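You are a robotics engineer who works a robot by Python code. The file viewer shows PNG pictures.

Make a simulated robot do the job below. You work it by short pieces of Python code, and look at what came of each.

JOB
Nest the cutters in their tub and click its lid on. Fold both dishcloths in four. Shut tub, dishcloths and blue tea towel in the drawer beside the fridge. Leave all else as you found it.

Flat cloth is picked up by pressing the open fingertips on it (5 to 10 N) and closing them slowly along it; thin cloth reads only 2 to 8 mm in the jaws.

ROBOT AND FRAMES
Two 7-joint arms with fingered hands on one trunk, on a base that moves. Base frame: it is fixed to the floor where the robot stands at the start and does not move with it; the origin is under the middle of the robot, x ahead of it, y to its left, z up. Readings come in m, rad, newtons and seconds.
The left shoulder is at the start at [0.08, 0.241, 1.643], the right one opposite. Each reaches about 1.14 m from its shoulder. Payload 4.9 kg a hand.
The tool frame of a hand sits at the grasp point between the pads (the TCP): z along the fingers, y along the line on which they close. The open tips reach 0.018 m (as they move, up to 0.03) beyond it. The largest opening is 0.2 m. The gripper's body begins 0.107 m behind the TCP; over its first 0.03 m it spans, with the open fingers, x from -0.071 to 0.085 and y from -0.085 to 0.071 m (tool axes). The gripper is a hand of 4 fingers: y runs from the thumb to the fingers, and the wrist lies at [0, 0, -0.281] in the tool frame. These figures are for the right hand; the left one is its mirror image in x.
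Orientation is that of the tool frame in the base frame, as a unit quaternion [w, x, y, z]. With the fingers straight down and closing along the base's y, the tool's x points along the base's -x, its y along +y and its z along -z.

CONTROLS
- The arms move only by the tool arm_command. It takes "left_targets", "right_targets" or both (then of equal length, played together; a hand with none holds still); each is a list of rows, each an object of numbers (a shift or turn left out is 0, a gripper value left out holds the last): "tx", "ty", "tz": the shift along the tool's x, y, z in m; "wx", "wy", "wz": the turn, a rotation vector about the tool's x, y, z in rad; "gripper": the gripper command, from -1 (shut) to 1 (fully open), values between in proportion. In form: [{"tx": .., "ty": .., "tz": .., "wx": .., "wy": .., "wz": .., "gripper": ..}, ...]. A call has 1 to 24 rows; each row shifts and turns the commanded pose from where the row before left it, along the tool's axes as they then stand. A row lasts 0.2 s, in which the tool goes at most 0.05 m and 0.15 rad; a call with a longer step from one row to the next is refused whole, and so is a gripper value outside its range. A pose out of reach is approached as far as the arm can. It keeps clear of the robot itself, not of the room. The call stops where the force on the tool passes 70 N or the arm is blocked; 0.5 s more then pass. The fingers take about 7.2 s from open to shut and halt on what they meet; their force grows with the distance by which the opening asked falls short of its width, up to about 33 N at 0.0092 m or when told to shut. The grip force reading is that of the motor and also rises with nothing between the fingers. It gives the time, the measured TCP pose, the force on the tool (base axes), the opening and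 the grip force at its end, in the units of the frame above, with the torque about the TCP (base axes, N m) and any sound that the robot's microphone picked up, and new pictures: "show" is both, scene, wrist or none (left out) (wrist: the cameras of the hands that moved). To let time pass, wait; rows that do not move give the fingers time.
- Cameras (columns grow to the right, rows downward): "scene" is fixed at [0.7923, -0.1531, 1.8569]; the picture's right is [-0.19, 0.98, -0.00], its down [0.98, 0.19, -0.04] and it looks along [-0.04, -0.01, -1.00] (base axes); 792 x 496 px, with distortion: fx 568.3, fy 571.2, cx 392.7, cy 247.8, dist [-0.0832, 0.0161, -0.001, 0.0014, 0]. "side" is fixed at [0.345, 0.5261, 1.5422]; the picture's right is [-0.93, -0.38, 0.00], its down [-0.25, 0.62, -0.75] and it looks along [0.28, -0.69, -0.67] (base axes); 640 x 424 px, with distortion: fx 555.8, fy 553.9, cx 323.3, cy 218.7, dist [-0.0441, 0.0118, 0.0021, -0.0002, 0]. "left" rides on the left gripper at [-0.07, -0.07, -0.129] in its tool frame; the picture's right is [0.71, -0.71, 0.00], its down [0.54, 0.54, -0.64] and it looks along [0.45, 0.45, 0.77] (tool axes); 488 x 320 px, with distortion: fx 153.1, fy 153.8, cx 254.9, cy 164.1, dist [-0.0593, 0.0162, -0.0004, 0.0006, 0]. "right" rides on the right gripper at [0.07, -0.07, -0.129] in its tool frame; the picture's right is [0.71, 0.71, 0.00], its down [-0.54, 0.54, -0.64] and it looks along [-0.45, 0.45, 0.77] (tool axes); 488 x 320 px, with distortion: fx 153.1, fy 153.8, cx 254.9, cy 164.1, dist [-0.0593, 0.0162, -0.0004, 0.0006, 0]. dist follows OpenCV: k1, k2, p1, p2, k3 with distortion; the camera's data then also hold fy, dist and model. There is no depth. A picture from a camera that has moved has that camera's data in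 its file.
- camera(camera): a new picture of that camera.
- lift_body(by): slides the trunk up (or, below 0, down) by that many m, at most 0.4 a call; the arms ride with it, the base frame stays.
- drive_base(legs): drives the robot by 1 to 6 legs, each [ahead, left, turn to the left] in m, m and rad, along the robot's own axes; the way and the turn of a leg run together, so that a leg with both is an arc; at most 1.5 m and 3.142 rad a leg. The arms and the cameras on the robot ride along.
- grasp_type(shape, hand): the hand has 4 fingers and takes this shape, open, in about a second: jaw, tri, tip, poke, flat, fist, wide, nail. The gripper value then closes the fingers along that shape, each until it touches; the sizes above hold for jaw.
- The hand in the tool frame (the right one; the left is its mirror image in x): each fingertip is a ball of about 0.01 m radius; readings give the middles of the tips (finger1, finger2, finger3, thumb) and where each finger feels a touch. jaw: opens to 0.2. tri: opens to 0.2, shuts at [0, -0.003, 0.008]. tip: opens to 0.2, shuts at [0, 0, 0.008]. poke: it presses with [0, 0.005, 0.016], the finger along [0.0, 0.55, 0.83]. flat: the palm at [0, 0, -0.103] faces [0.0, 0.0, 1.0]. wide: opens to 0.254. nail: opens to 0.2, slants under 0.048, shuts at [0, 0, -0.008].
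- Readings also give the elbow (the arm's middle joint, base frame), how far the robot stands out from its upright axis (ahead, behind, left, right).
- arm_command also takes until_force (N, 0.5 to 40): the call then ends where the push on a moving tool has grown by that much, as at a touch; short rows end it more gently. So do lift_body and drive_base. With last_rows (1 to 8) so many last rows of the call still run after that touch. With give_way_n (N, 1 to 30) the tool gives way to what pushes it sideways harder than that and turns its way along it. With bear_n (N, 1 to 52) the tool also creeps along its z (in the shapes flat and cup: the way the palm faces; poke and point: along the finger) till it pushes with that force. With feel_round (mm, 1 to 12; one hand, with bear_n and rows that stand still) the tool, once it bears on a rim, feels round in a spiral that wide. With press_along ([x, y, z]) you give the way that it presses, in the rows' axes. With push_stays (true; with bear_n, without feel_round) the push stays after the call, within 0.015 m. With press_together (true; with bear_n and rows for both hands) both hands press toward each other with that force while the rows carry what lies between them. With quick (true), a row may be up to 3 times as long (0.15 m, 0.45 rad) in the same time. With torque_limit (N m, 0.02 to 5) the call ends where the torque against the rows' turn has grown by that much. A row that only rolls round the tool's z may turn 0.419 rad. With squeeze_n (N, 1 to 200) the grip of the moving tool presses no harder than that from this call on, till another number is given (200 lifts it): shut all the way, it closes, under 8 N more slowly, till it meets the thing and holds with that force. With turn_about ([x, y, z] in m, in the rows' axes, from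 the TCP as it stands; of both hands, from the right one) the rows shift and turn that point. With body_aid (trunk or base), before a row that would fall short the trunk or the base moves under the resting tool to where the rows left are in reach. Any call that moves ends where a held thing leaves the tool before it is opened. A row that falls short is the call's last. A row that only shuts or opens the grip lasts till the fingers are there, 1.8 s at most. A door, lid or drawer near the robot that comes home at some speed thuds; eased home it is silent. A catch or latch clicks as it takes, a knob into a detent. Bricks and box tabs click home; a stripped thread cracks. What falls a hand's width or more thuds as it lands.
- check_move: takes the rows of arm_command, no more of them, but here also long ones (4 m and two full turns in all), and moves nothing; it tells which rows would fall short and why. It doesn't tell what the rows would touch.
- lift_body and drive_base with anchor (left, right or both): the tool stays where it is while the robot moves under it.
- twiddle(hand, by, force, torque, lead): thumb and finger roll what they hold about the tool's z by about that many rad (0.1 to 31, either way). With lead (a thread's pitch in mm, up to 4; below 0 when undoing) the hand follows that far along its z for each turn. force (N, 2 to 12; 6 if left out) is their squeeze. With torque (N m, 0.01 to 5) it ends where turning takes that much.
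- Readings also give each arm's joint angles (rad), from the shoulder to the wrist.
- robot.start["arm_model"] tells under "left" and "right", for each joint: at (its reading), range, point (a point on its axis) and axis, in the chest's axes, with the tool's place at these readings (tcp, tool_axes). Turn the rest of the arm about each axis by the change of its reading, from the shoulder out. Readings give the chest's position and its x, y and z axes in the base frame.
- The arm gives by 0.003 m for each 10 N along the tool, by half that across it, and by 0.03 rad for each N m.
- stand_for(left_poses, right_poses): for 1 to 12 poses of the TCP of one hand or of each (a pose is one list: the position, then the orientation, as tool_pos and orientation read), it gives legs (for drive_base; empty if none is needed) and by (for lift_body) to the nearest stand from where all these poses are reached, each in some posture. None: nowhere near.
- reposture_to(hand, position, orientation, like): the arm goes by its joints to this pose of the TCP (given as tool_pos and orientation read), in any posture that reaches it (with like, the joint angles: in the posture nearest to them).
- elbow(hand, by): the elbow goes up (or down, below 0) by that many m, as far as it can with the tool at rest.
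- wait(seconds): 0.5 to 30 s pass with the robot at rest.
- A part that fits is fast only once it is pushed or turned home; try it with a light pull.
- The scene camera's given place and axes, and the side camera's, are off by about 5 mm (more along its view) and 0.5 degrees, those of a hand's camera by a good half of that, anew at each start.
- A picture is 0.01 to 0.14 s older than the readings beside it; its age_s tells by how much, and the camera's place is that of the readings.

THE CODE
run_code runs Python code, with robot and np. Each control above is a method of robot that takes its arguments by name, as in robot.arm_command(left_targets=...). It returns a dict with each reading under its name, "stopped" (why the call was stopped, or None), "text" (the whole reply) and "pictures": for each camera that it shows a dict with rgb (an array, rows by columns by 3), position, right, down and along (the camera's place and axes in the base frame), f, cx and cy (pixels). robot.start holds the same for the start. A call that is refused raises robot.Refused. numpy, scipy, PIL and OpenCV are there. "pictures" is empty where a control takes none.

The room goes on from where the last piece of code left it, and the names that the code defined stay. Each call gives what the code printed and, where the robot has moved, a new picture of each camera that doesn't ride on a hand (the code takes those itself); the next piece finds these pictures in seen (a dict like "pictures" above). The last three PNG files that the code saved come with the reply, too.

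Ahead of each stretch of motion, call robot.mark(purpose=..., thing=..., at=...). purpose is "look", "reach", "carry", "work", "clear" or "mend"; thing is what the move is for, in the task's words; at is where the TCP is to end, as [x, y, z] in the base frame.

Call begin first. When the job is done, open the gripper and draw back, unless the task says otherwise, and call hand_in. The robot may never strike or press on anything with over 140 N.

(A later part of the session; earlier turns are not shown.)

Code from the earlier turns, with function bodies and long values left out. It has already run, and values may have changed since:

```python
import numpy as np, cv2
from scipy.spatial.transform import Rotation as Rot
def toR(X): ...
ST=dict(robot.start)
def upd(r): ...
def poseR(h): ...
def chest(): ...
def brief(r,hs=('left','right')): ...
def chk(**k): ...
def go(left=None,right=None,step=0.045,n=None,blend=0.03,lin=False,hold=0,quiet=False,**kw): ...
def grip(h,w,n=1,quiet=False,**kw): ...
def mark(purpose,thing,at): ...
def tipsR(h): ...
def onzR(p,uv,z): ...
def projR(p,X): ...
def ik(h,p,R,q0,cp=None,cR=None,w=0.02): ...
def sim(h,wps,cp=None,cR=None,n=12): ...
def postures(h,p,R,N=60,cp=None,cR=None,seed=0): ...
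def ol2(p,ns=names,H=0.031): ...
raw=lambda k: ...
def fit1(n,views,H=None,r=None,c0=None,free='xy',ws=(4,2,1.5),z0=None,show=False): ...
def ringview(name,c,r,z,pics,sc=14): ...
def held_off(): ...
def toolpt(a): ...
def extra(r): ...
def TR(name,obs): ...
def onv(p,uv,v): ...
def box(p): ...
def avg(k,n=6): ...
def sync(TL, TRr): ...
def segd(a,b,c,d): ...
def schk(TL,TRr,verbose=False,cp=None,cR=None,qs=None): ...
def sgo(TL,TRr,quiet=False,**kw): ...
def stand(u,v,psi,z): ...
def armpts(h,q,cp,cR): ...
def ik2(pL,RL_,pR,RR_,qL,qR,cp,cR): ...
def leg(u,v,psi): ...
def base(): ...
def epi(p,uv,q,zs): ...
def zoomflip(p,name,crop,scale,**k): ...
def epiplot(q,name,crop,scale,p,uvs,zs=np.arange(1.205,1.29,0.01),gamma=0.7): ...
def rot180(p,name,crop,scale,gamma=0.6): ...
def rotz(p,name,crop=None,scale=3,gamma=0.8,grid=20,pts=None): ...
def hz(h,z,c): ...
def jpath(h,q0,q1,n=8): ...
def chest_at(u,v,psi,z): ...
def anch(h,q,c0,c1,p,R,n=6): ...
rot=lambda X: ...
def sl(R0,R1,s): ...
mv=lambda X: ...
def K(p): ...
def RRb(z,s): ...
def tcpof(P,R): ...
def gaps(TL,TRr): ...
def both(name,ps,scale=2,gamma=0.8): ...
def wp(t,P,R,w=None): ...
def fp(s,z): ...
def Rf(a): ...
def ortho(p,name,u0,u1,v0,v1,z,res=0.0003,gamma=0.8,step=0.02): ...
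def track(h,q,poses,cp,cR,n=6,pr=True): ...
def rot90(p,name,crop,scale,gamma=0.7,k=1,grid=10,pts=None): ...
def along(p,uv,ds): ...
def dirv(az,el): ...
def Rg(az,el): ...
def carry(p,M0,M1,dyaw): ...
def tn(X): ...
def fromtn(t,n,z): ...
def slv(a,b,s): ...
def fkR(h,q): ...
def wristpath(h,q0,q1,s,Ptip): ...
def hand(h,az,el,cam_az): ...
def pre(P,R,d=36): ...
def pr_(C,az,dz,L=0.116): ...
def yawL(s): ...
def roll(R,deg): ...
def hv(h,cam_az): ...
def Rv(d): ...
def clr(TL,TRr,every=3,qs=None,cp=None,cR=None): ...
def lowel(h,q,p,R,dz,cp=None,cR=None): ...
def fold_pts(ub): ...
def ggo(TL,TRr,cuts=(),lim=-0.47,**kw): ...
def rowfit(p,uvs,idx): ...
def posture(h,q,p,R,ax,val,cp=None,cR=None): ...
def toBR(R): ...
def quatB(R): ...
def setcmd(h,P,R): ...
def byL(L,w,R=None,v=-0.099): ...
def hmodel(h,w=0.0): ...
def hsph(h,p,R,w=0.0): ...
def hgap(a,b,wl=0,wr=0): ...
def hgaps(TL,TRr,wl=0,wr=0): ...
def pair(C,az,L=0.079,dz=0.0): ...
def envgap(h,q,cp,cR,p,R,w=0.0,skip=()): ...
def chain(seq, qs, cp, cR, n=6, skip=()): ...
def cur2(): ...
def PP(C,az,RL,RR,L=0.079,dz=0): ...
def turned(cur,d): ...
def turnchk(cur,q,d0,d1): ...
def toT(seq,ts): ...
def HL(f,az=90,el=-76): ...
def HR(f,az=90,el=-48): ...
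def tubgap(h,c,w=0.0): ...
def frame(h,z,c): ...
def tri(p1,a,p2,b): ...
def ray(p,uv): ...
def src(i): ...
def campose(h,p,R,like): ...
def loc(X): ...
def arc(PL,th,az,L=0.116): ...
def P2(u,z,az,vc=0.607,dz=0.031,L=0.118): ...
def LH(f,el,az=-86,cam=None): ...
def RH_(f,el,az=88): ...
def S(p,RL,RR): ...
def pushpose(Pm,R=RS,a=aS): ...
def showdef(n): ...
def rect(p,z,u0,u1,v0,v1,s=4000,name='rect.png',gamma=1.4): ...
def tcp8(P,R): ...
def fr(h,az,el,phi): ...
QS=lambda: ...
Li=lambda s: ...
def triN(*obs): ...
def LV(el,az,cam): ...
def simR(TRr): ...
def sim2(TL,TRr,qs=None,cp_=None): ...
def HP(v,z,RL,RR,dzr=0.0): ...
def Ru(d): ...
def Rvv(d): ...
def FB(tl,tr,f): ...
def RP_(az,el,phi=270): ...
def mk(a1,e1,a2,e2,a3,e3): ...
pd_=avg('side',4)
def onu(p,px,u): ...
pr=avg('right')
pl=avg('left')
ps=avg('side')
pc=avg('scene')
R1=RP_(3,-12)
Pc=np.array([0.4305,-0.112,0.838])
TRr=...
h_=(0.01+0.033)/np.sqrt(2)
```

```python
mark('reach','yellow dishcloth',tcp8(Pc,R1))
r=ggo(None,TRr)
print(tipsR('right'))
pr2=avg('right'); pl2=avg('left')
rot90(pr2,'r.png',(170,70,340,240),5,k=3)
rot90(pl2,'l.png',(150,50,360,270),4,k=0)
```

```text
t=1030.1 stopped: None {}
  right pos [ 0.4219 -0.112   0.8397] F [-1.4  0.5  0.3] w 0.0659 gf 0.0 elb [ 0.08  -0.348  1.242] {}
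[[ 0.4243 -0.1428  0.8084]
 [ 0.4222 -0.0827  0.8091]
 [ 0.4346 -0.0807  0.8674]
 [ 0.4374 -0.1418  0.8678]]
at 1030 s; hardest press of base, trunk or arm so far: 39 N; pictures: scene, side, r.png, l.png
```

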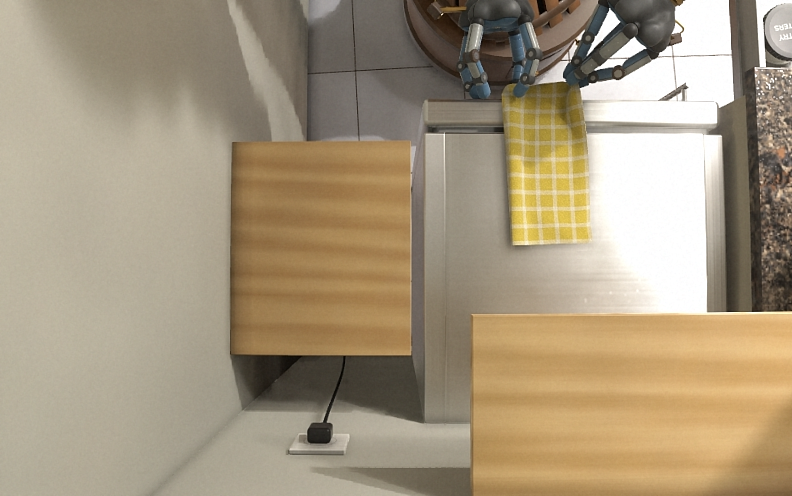

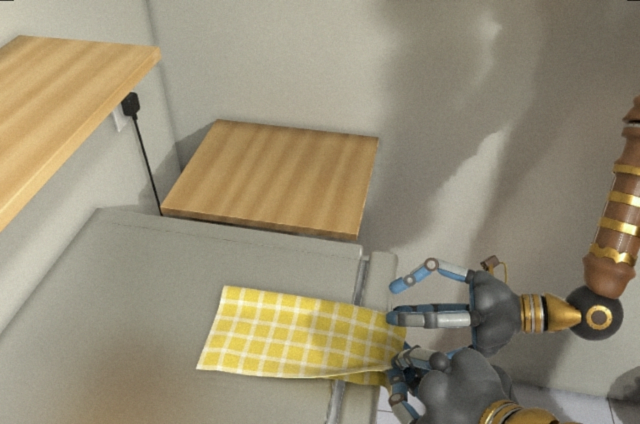

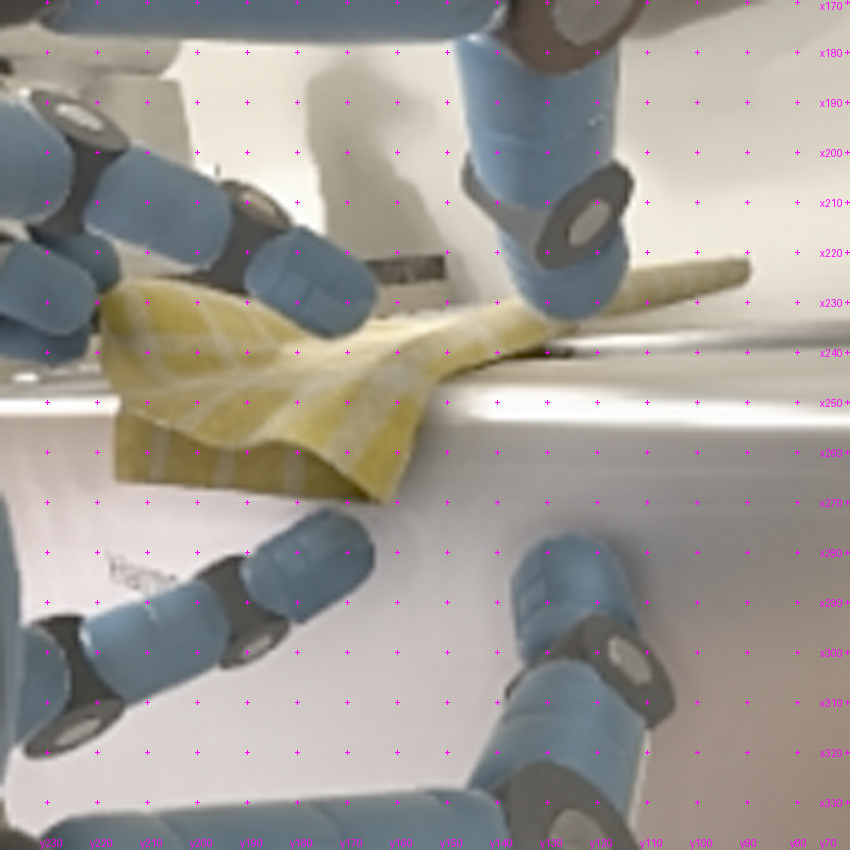

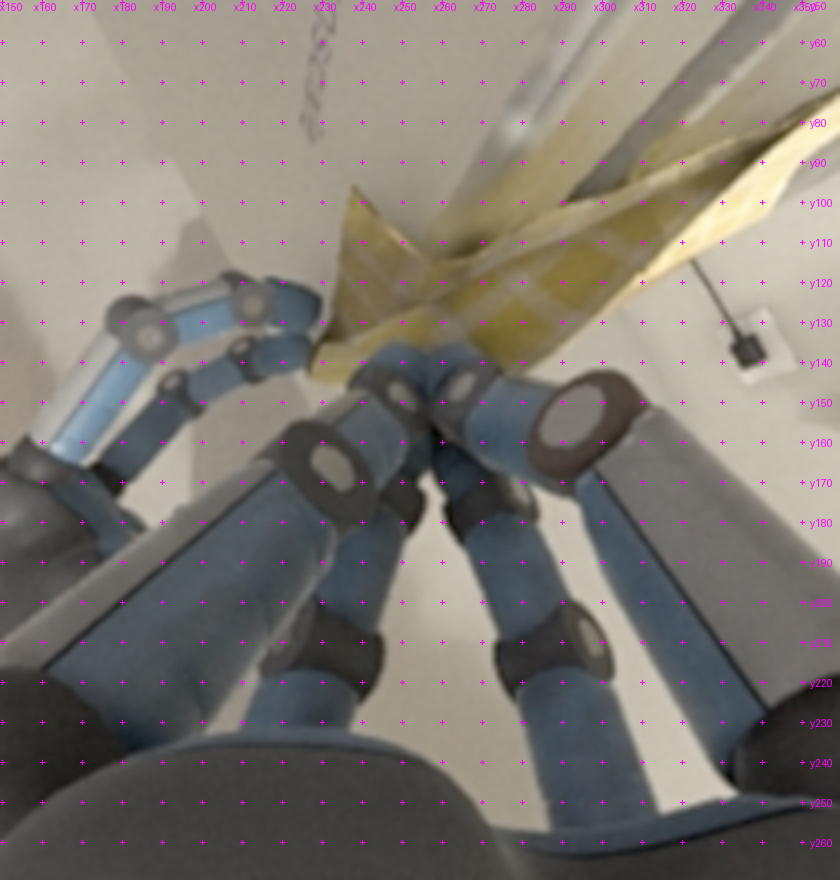

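```python
print('crease tip',triN((pr,(275.5,120.8)),(pr2,(270.3,162.5))))
print('C',triN((pr,(269.7,174.3)),(pr2,(265.3,216.3))))
print('C',triN((pr,(269.7,174.3)),(pr2,(265.3,216.3)),(pl2,(237.7,95.5))))
print('hinge',triN((pr,(256,111.5)),(pr2,(247,152.5))))
for u in (0.412,0.418,0.424,0.43):
    print(u,[onu(pr2,px,u) for px in [(270.3,162.5),(269.3,172),(268.3,181),(267,195),(265.3,216.3)]])
print(projR(pr2,tipsR('right')))
rot90(pr2,'r.png',(225,135,295,225),10,k=3,grid=5)
```

```text
crease tip (array([ 0.4277, -0.0971,  0.8209]), [0.001, 0.001])
C (array([0.4254, 0.0229, 0.8186]), [0.0001, 0.0001])
C (array([0.4251, 0.023 , 0.8181]), [0.0007, 0.0005, 0.0013])
hinge (array([ 0.4407, -0.1057,  0.8465]), [0.0018, 0.0018])
0.412 [array([ 0.412 , -0.1117,  0.8257]), array([ 0.412 , -0.0981,  0.8256]), array([ 0.412 , -0.0835,  0.8256]), array([ 0.412 , -0.057 ,  0.8251]), array([ 0.412 , -0.0032,  0.8238])]
0.418 [array([ 0.418 , -0.106 ,  0.8235]), array([ 0.418 , -0.0916,  0.8234]), array([ 0.418 , -0.0763,  0.8233]), array([ 0.418 , -0.0483,  0.8229]), array([0.418 , 0.0085, 0.8214])]
0.424 [array([ 0.424 , -0.1003,  0.8212]), array([ 0.424 , -0.0852,  0.8211]), array([ 0.424 , -0.0691,  0.8211]), array([ 0.424 , -0.0396,  0.8206]), array([0.424 , 0.0202, 0.8191])]
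0.43 [array([ 0.43  , -0.0946,  0.819 ]), array([ 0.43  , -0.0787,  0.8189]), array([ 0.43  , -0.0618,  0.8188]), array([ 0.43  , -0.0308,  0.8183]), array([0.43  , 0.0318, 0.8167])]
[[286.8967 127.2163]
 [279.1093 173.1394]
 [229.7094 173.6132]
 [223.0572 126.9663]]
at 1030 s; hardest press of base, trunk or arm so far: 39 N; pictures: r.png
```

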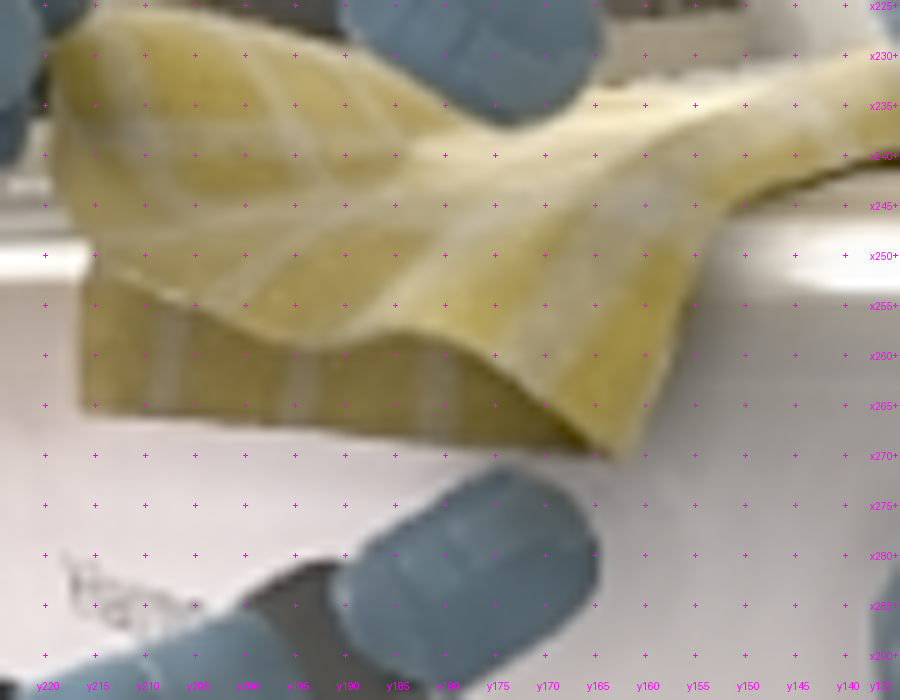

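```python
def fromL(Lb,w,az,el,side=1):
    # centre of tips from the lower ball on the left (side=1) or right (side=-1)
    h_=(0.01+w/2)/np.sqrt(2)
    return np.array(Lb,float)-side*h_*dirv(az+90,0)+h_*dirv(az,el+90)
R2=RP_(0,-12)
TRr=[(3,tcp8(fromL((0.4305,-0.082,0.8085),0.066,0,-12),R2),R2,None)]
r=ggo(None,TRr)
print(tipsR('right'))
pr3=avg('right')
rot90(pr3,'r.png',(215,130,295,230),9,k=3,grid=5)
print('crease tip rays',[onu(pr3,(270,165),u) for u in (0.425,0.43)])
```

```text
t=1031.2 stopped: None {}
  right pos [ 0.4254 -0.1122  0.8405] F [-7.1 -1.2  0.3] w 0.0663 gf 0.1 elb [ 0.075 -0.341  1.239] {'right_touch': [[0.0421, -0.005, 0.0193], [-0.0057, 0.041, 0.0199], None, None]}
[[ 0.4259 -0.1427  0.8087]
 [ 0.427  -0.0829  0.81  ]
 [ 0.4401 -0.0817  0.8681]
 [ 0.4396 -0.1429  0.8684]]
crease tip rays [array([ 0.425 , -0.0994,  0.8232]), array([ 0.43  , -0.095 ,  0.8214])]
at 1031 s; hardest press of base, trunk or arm so far: 39 N; pictures: scene, side, r.png
```

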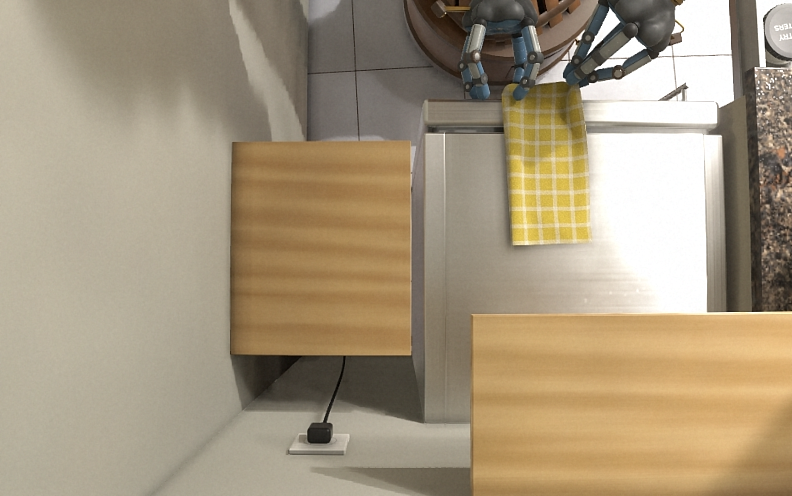

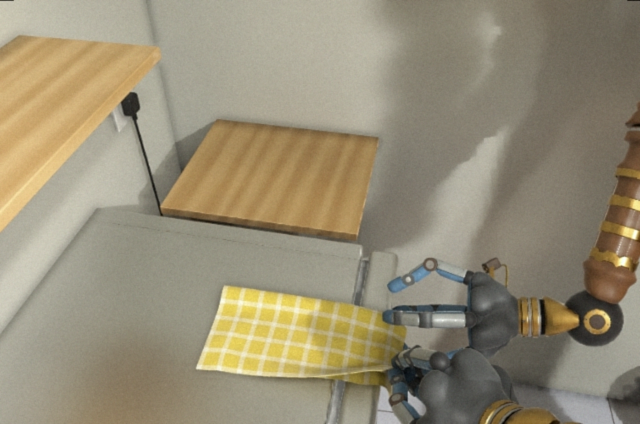

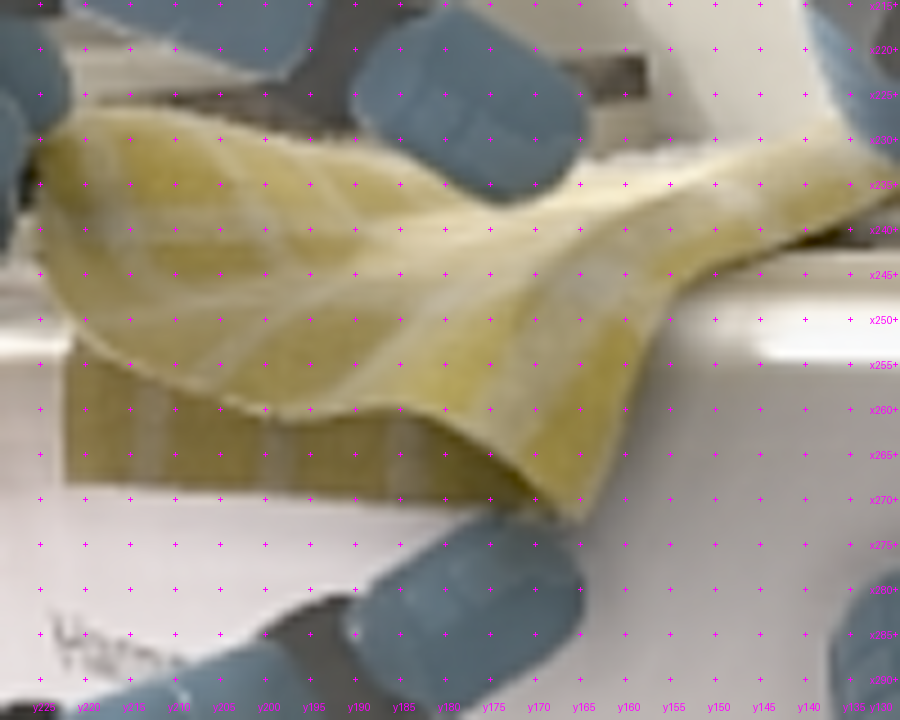

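```python
mark('work','yellow dishcloth',(0.413,-0.10,0.852))
seqL=[(2,(0.4225,-0.082,0.8135),0.058),(4,(0.418,-0.082,0.8205),0.048),(6,(0.4165,-0.082,0.8285),0.038)]
TRr=[(t,tcp8(fromL(Lb,w,0,-12),R2),R2,w) for t,Lb,w in seqL]
r=ggo(None,TRr)
print(tipsR('right'))
pr4=avg('right')
rot90(pr4,'r.png',(210,120,295,230),8,k=3,grid=5)
pl4=avg('left'); rot90(pl4,'l.png',(170,60,300,190),7,k=0)
```

```text
t=1032.9 stopped: None {}
  right pos [ 0.4142 -0.1033  0.8504] F [-1.4 -0.6 -1.7] w 0.038 gf 0.0 elb [ 0.07  -0.344  1.24 ] {}
[[ 0.4152 -0.1171  0.8362]
 [ 0.4147 -0.0899  0.8353]
 [ 0.4212 -0.0899  0.8619]
 [ 0.4229 -0.1201  0.867 ]]
at 1034 s; hardest press of base, trunk or arm so far: 39 N; pictures: scene, side, r.png, l.png
```

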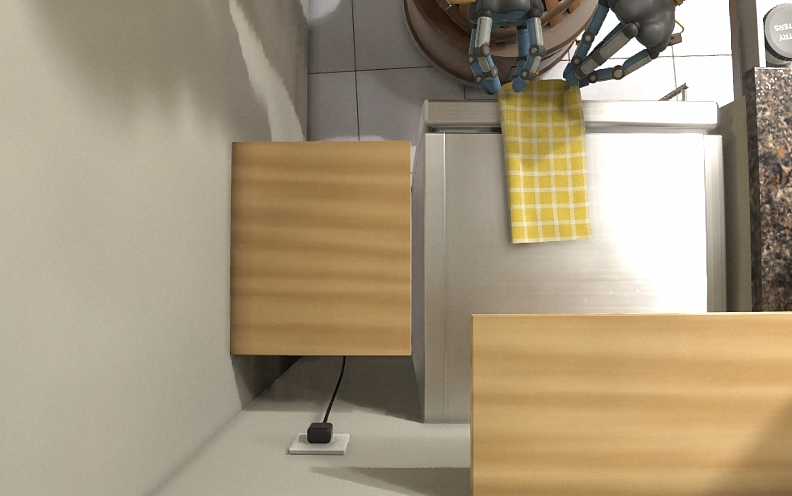

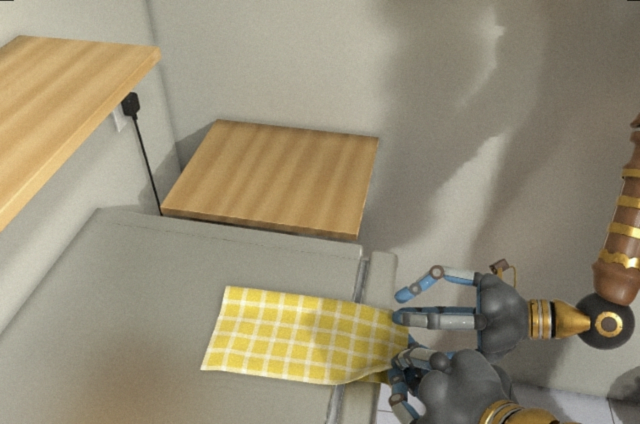

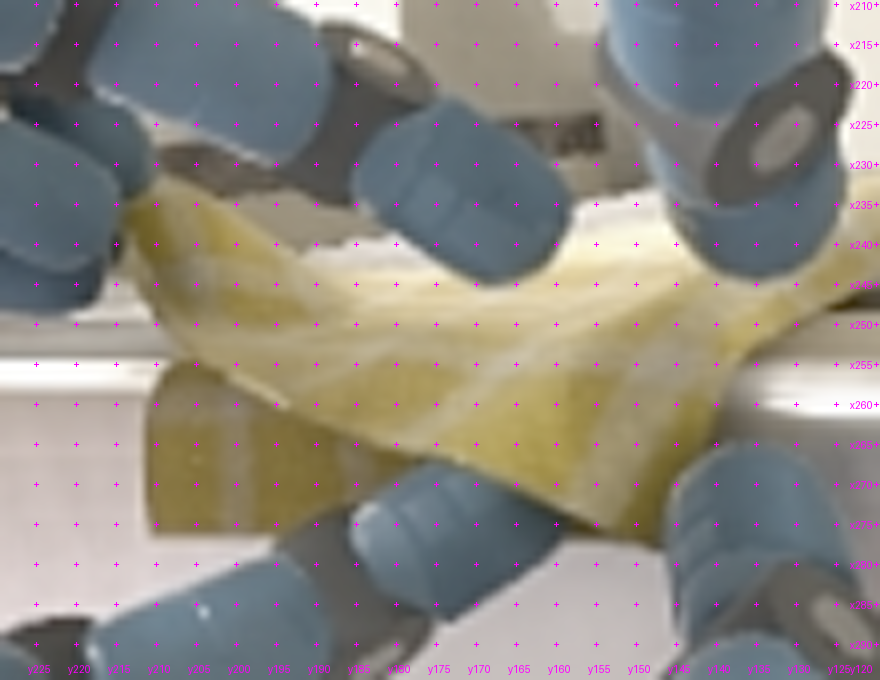

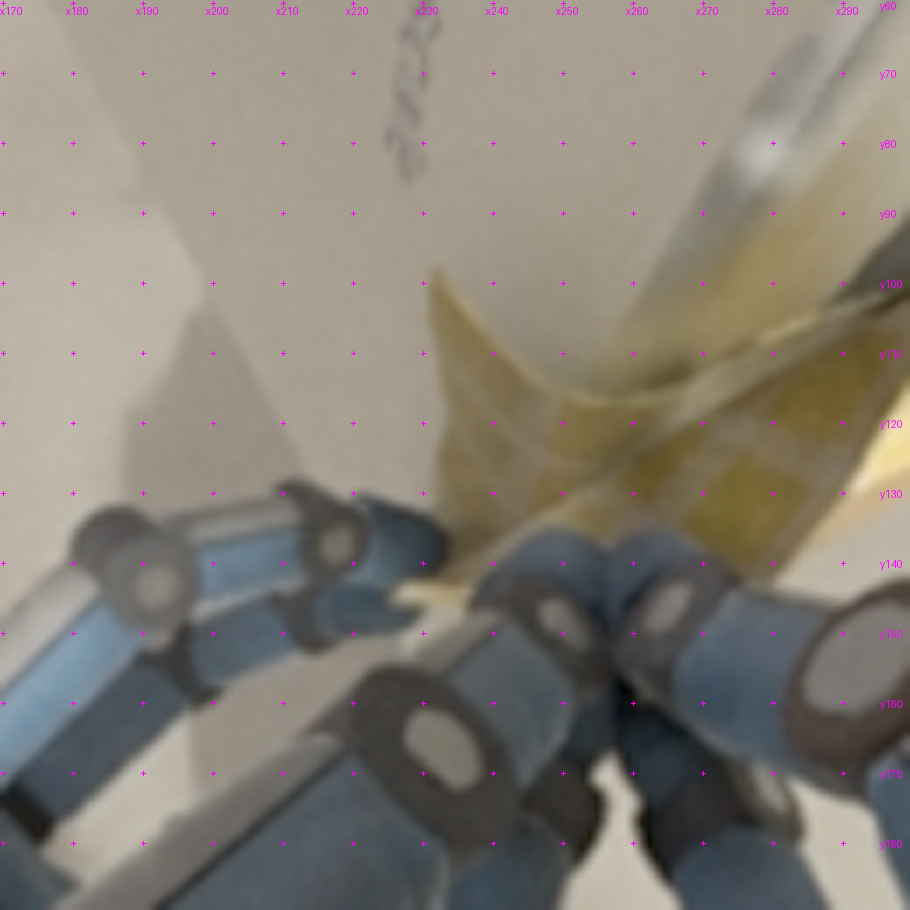

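```python
print(r['text'][:2500])
print(projR(pr4,tipsR('right')))
```

```text
time_s: 1032.9
left_tool_pos: [0.3963, 0.1, 0.8855]
left_orientation: [0.185, 0.854, -0.226, 0.43]
left_contact_force: [2.4, 1.2, -1.2]
left_ft_torque: [-0.11, 0.06, -0.06]
left_grip_width: 0.0
left_gripper_force: 22.6
left_shape: jaw
left_fingertips: [[-0.0091, -0.0007, 0.0126], [-0.0001, 0.0093, 0.0127], [0.0113, 0.001, 0.0122], [0.0001, -0.0112, 0.0105]]
left_joint angles: [1.426, -0.199, -1.951, 1.215, 0.827, -0.855, -2.845]
left_elbow: [-0.167, 0.165, 1.196]
right_tool_pos: [0.4263, -0.0228, 0.8504]
right_orientation: [0.605, -0.365, 0.684, -0.183]
right_contact_force: [-1.3, -0.9, -1.7]
right_ft_torque: [0.39, -0.36, 0.01]
right_grip_width: 0.038
right_gripper_force: 0.0
right_shape: jaw
right_fingertips: [[0.0195, -0.0001, 0.0038], [0.0009, 0.0199, 0.0036], [-0.0184, 0.0005, 0.0046], [-0.0009, -0.0246, 0.0051]]
right_joint angles: [-0.942, -0.602, 0.166, 1.333, -1.48, -1.251, 0.024]
right_elbow: [0.134, -0.324, 1.24]
right joints allow a turn about the tool's z of: [2.967, -2.967]
trunk travel left (down, up): [-0.65, 0.19]
robot x, y, heading: [-0.136, -0.0016, 0.81]
stands out: [0.51, 0.3, 0.33, 0.52]
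chest position: [-0.1378, -0.0019, 1.6314]
chest axes: [[0.6895, 0.7243, -0.0013], [-0.7243, 0.6895, 0.0018], [0.0022, -0.0003, 1.0]]
hardest press of base, trunk or arm so far: 39 N
stops so far: 1
[[268.3533 144.0953]
 [267.7711 165.1621]
 [243.232  164.4906]
 [236.5509 140.8346]]
at 1034 s; hardest press of base, trunk or arm so far: 39 N; pictures: none, as the robot has not moved
```

```python
pr4=avg('right',12); pl4=avg('left',12)
rot90(pr4,'r.png',(245,135,295,220),12,k=3,grid=5,gamma=0.6)
p_,R_=poseR('right'); h_=(0.01+0.019)/np.sqrt(2); c_=p_+0.008*R_[:,2]
balls=np.array([c_+h_*(sx*dirv(90,0)+sy*dirv(0,78)) for sx,sy in ((1,-1),(1,1),(-1,-1),(-1,1))])
print(balls.round(4)); print(projR(pr4,balls)); print(projR(pl4,balls))
rot90(pl4,'l.png',(205,90,270,160),13,k=0,grid=5,gamma=0.6,pts=projR(pl4,balls))
print('C',triN((pr4,(276.2,210.5)),(pl4,(232,97.5))))
print([onu(pr4,(277.5,148),u) for u in (0.41,0.415,0.42,0.425,0.43)])
print([onu(pr4,(276.3,196),u) for u in (0.41,0.415,0.42,0.425,0.43)])
pc4=avg('scene'); rect(pc4,0.84,0.36,0.52,-0.16,0.08,s=4000,name='c.png',gamma=0.9)
```

```text
[[ 0.4178 -0.0828  0.8287]
 [ 0.4263 -0.0828  0.8688]
 [ 0.4178 -0.1238  0.8287]
 [ 0.4263 -0.1238  0.8688]]
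[[272.1357 167.3966]
 [236.953  167.1955]
 [275.2693 136.264 ]
 [234.059  136.0415]]
[[227.4303 138.1503]
 [242.9881 156.1694]
 [225.3088 144.7468]
 [238.9    160.4324]]
C (array([0.4209, 0.0152, 0.8129]), [0.0001, 0.0001])
[array([ 0.41  , -0.1149,  0.8281]), array([ 0.415 , -0.1113,  0.8261]), array([ 0.42  , -0.1077,  0.824 ]), array([ 0.425 , -0.1041,  0.822 ]), array([ 0.43  , -0.1005,  0.82  ])]
[array([ 0.41  , -0.0379,  0.8217]), array([ 0.415 , -0.0311,  0.8194]), array([ 0.42  , -0.0243,  0.8171]), array([ 0.425 , -0.0175,  0.8148]), array([ 0.43  , -0.0107,  0.8125])]
True
at 1034 s; hardest press of base, trunk or arm so far: 39 N; pictures: r.png, l.png, c.png
```

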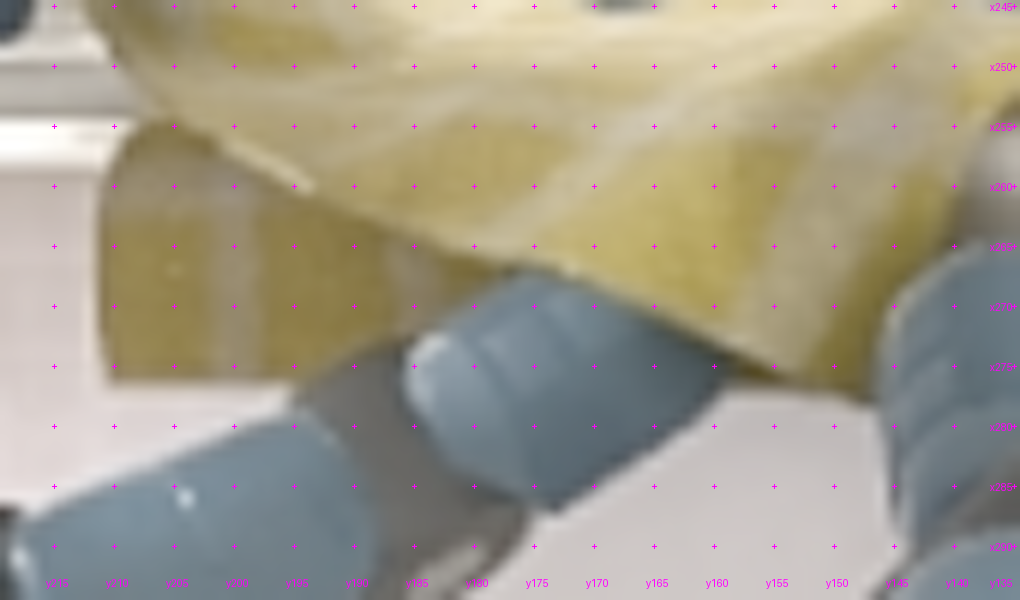

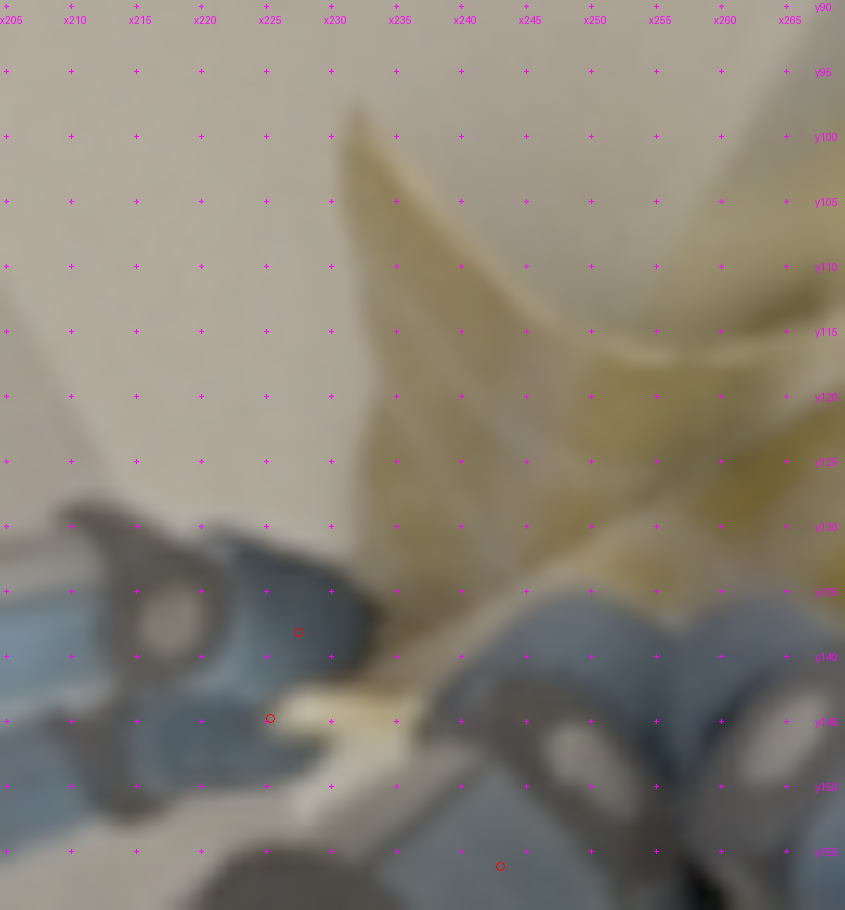

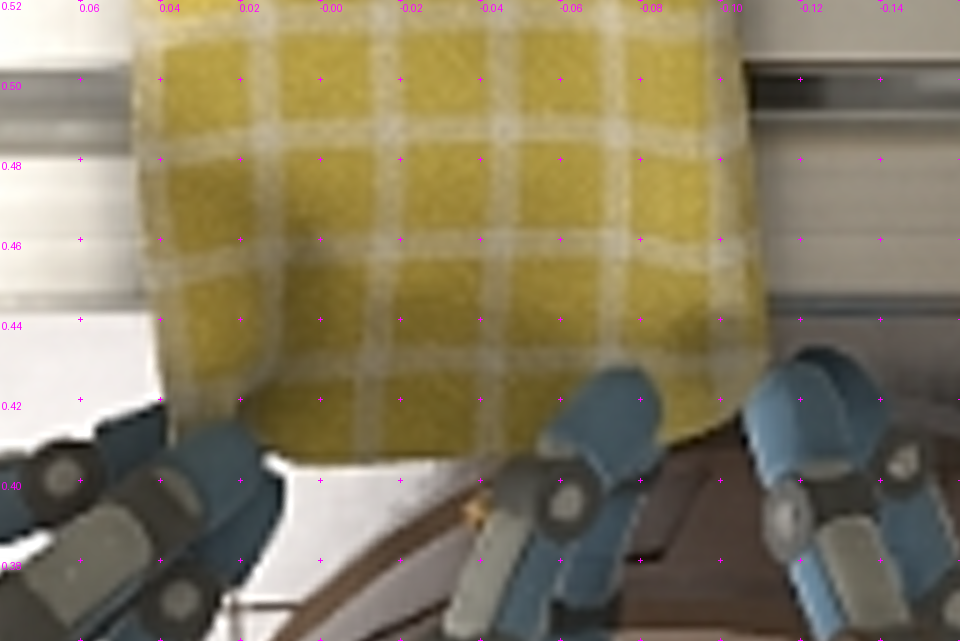

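```python
seqL=[(2,(0.4172,-0.0835,0.837),0.030),(4,(0.4175,-0.0845,0.846),0.020),(6,(0.418,-0.085,0.853),0.012)]
TRr=[(t,tcp8(fromL(Lb,w,0,-12),R2),R2,w) for t,Lb,w in seqL]
r=ggo(None,TRr)
r=upd(robot.arm_command(right_targets=[dict(gripper=-1)],squeeze_n=22)); brief(r,['right'])
print(tipsR('right'))
pr5=avg('right'); pl5=avg('left')
rot90(pr5,'r.png',(205,100,305,230),7,k=3,grid=10)
rot90(pl5,'l.png',(170,60,300,190),7,k=0)
pc5=avg('scene'); rect(pc5,0.85,0.34,0.74,-0.18,0.10,s=2400,name='c.png',gamma=0.9)
```

```text
t=1035.4 stopped: None {}
  right pos [ 0.4116 -0.0961  0.8659] F [-1.8  0.1 -1.5] w 0.012 gf 0.1 elb [ 0.066 -0.352  1.244] {}
t=1036.6 stopped: None {}
  right pos [ 0.4116 -0.0961  0.8659] F [-1.7  0.1 -1.3] w 0.0 gf 21.8 elb [ 0.066 -0.352  1.244] {}
[[ 0.4229 -0.1058  0.8552]
 [ 0.4226 -0.0868  0.8553]
 [ 0.4254 -0.0888  0.8724]
 [ 0.4233 -0.1027  0.8702]]
True
at 1037 s; hardest press of base, trunk or arm so far: 39 N; pictures: scene, side, r.png, l.png, c.png
```

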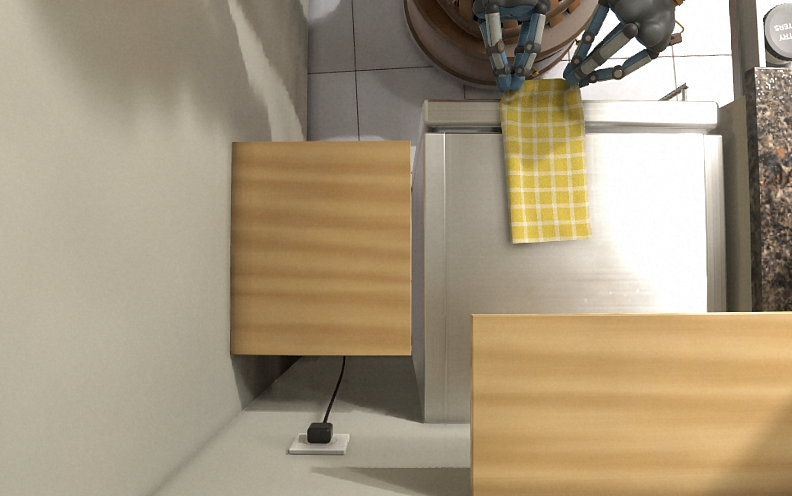

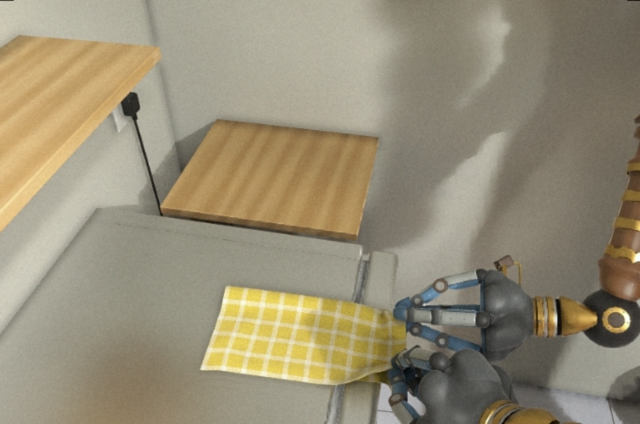

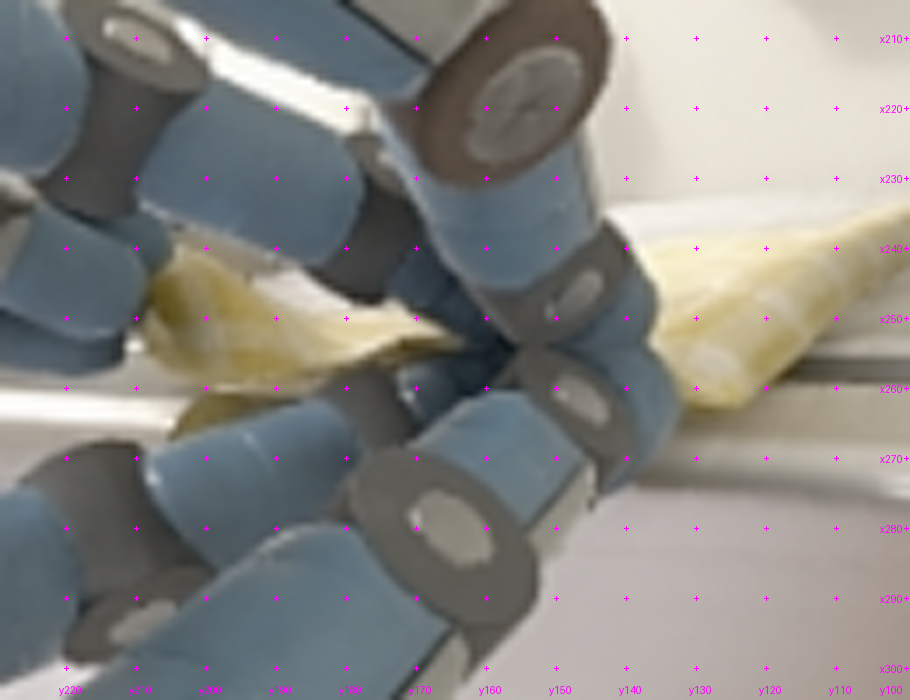

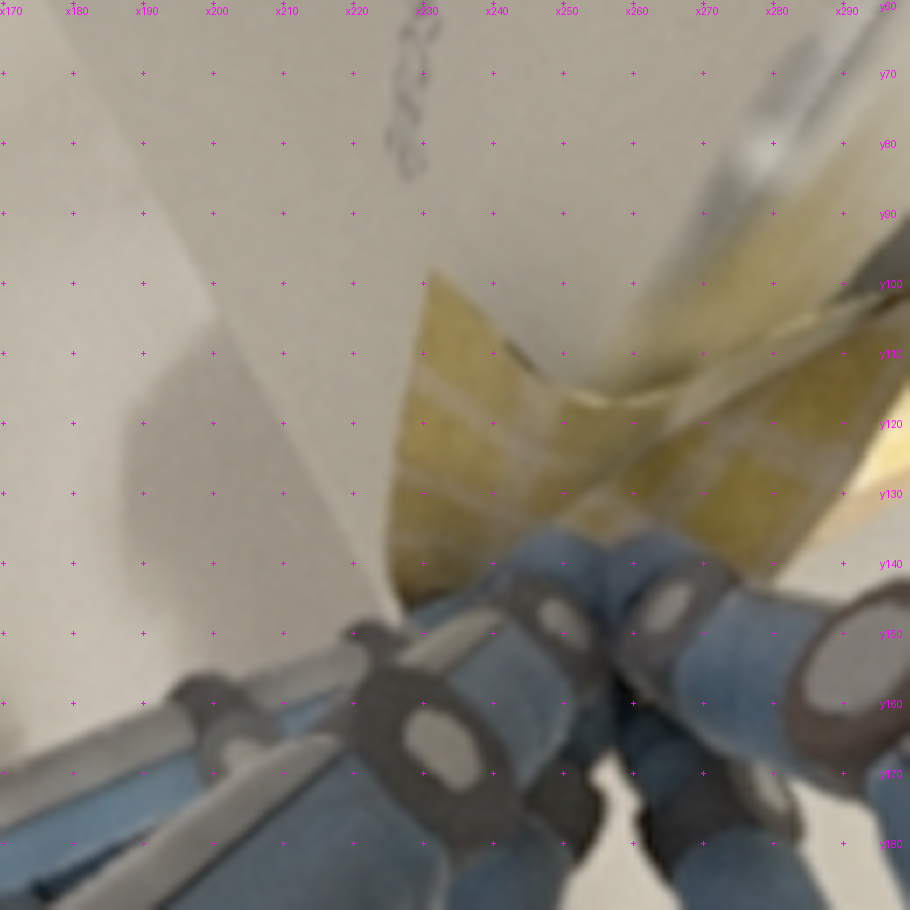

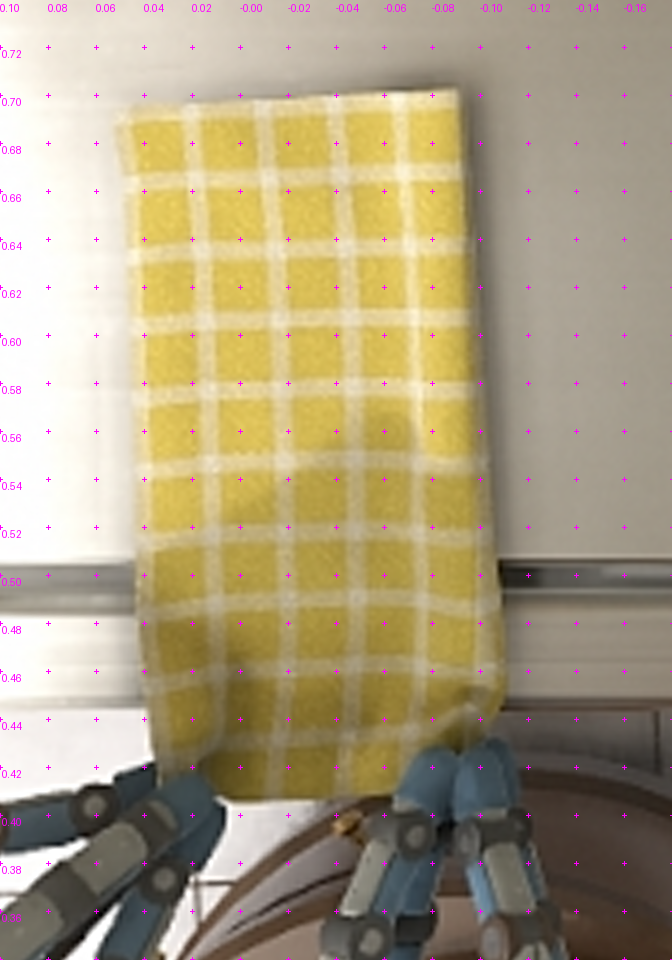

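```python
from scipy.spatial.transform import Slerp
def simw(h,W,q0,cp_=None,n=8,show=True):
    c=(cp_ if cp_ is not None else chest()[0],chest()[1]); q=np.array(q0); out=[]
    for (p0,R0),(p1,R1_) in zip(W[:-1],W[1:]):
        s_=Slerp([0,1],Rot.from_matrix([R0,R1_])); em=0; dq=0
        for k in range(1,n+1):
            qn,e,el=ik(h,p0+(p1-p0)*k/n,s_(k/n).as_matrix(),q,*c); em=max(em,e); dq=max(dq,np.abs(qn-q).max()); q=qn
        out.append((q,em,dq,el))
        if show: print('  ',p1.round(2),q.round(2),'e%.3f dq%.2f'%(em,dq),el.round(2))
    return out
def angs(h,R):
    z=R[:,2]; az=np.degrees(np.arctan2(z[1],z[0])); el=np.degrees(np.arcsin(z[2]))
    c=R@np.array([-1,-1,0] if h=='left' else [1,-1,0])/np.sqrt(2)
    return round(az,1),round(el,1),round(np.degrees(np.arctan2(c@dirv(az+90,0),c@dirv(az,el+90)))%360,1)
print(angs('left',poseR('left')[1]),angs('right',poseR('right')[1]))
def CF(a,c):
    a=np.array(a,float); a/=np.linalg.norm(a); c=np.array(c,float); c-=a*(a@c); c/=np.linalg.norm(c); return np.c_[a,c,np.cross(a,c)]
FQ=CF(dirv(0,-15),(0,0,1)); FH=CF((0,0,-1),(0,-1,0))
cp0=np.array(chest()[0]); cpl=cp0-np.array([0,0,0.15])
T_=lambda P,R:(tcpof(P,R),R)
for phi in (90,180,270):
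    RQ=fr('left',0,10,phi); RHg=FH@FQ.T@RQ
    print('phi',phi,'hang',angs('left',RHg))
    W=[poseR('left'),T_((0.34,0.0,0.89),fr('left',-20,-10,(130+phi)/2)),T_((0.39,-0.04,0.89),RQ),T_((0.44,0.04,1.14),RHg),T_((0.25,0.3,1.15),RHg),T_((0.15,0.665,1.1),RHg),T_((0.33,0.665,0.93),RHg),T_((0.17,0.665,0.84),Rv(-30)@RHg)]
    simw('left',W,ST['left_joint angles'],cpl)
print(Rv(30)@np.array([0,0,-1.]))
```

```text
(np.float64(-49.0), np.float64(-34.2), np.float64(143.5)) (np.float64(-0.1), np.float64(-12.2), np.float64(270.3))
phi 90 hang (np.float64(-90.0), np.float64(-65.0), np.float64(90.0))
   [0.33 0.   0.89] [ 1.14  0.33 -2.57  1.68 -1.32 -0.44 -0.43] e0.001 dq0.54 [-0.21  0.38  1.05]
   [ 0.38 -0.04  0.89] [ 1.16 -0.11 -2.45  1.08 -2.27 -0.9  -0.07] e0.000 dq0.13 [-0.17  0.2   1.04]
   [0.44 0.04 1.15] [-0.39  2.1  -2.57  1.56 -0.1   0.58 -0.62] e0.001 dq0.76 [0.18 0.33 1.68]
   [0.25 0.3  1.16] [ 0.42  2.16 -2.26  2.11 -0.59  0.54 -0.62] e0.000 dq0.13 [0.01 0.58 1.71]
   [0.15 0.67 1.11] [ 0.9   1.94 -2.3   1.64 -0.63  1.02 -1.28] e0.000 dq0.10 [-0.16  0.69  1.62]
   [0.33 0.67 0.94] [ 0.48  1.5  -2.34  0.91 -0.64  1.13 -1.34] e0.000 dq0.14 [0.01 0.65 1.42]
   [0.17 0.67 0.85] [ 0.36  1.3  -2.54  0.63 -0.69  1.48 -1.24] e0.000 dq0.06 [0.04 0.6  1.33]
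phi 180 hang (np.float64(-90.0), np.float64(-65.0), np.float64(180.0))
   [0.33 0.   0.89] [ 1.14  0.33 -2.57  1.68 -1.32 -0.44  0.36] e0.002 dq0.77 [-0.21  0.38  1.05]
   [ 0.38 -0.04  0.89] [ 1.12 -0.11 -2.39  1.08 -2.28 -0.89  1.5 ] e0.000 dq0.21 [-0.17  0.19  1.04]
   [0.44 0.04 1.15] [-0.39  2.1  -2.57  1.56 -0.1   0.58  0.95] e0.001 dq0.74 [0.18 0.33 1.68]
   [0.25 0.3  1.16] [ 0.42  2.16 -2.26  2.11 -0.58  0.54  0.95] e0.000 dq0.13 [0.01 0.58 1.71]
   [0.15 0.67 1.11] [ 0.9   1.94 -2.3   1.64 -0.63  1.02  0.3 ] e0.000 dq0.10 [-0.16  0.69  1.62]
   [0.33 0.67 0.94] [ 0.48  1.5  -2.34  0.91 -0.64  1.13  0.23] e0.000 dq0.14 [0.01 0.65 1.42]
   [0.17 0.67 0.85] [ 0.36  1.3  -2.54  0.63 -0.69  1.48  0.33] e0.000 dq0.06 [0.04 0.6  1.33]
phi 270 hang (np.float64(-90.0), np.float64(-65.0), np.float64(270.0))
   [0.33 0.   0.89] [ 1.14  0.33 -2.57  1.68 -1.32 -0.44  1.14] e0.005 dq1.17 [-0.21  0.38  1.05]
   [ 0.38 -0.04  0.89] [ 1.24 -0.08 -2.57  1.12 -2.18 -0.9   3.  ] e0.070 dq0.36 [-0.17  0.2   1.04]
   [0.44 0.04 1.15] [-0.04  1.6  -1.78  1.56  1.89 -1.01  0.09] e0.001 dq1.24 [0.18 0.48 1.49]
   [0.25 0.3  1.16] [ 0.67  1.67 -1.81  2.11  1.89 -1.02 -0.12] e0.000 dq0.10 [-0.06  0.68  1.52]
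   [0.15 0.67 1.11] [ 1.1   1.59 -1.85  1.64  2.01 -1.35 -0.98] e0.000 dq0.11 [-0.24  0.71  1.48]
   [0.33 0.67 0.94] [ 0.59  1.31 -1.88  0.91  1.98 -1.32 -1.18] e0.000 dq0.14 [-0.03  0.65  1.35]
   [0.17 0.67 0.85] [ 0.47  1.18 -2.07  0.63  1.94 -1.61 -1.14] e0.000 dq0.06 [0.   0.61 1.3 ]
[ 0.5    0.    -0.866]
at 1037 s; hardest press of base, trunk or arm so far: 39 N; pictures: none, as the robot has not moved
```

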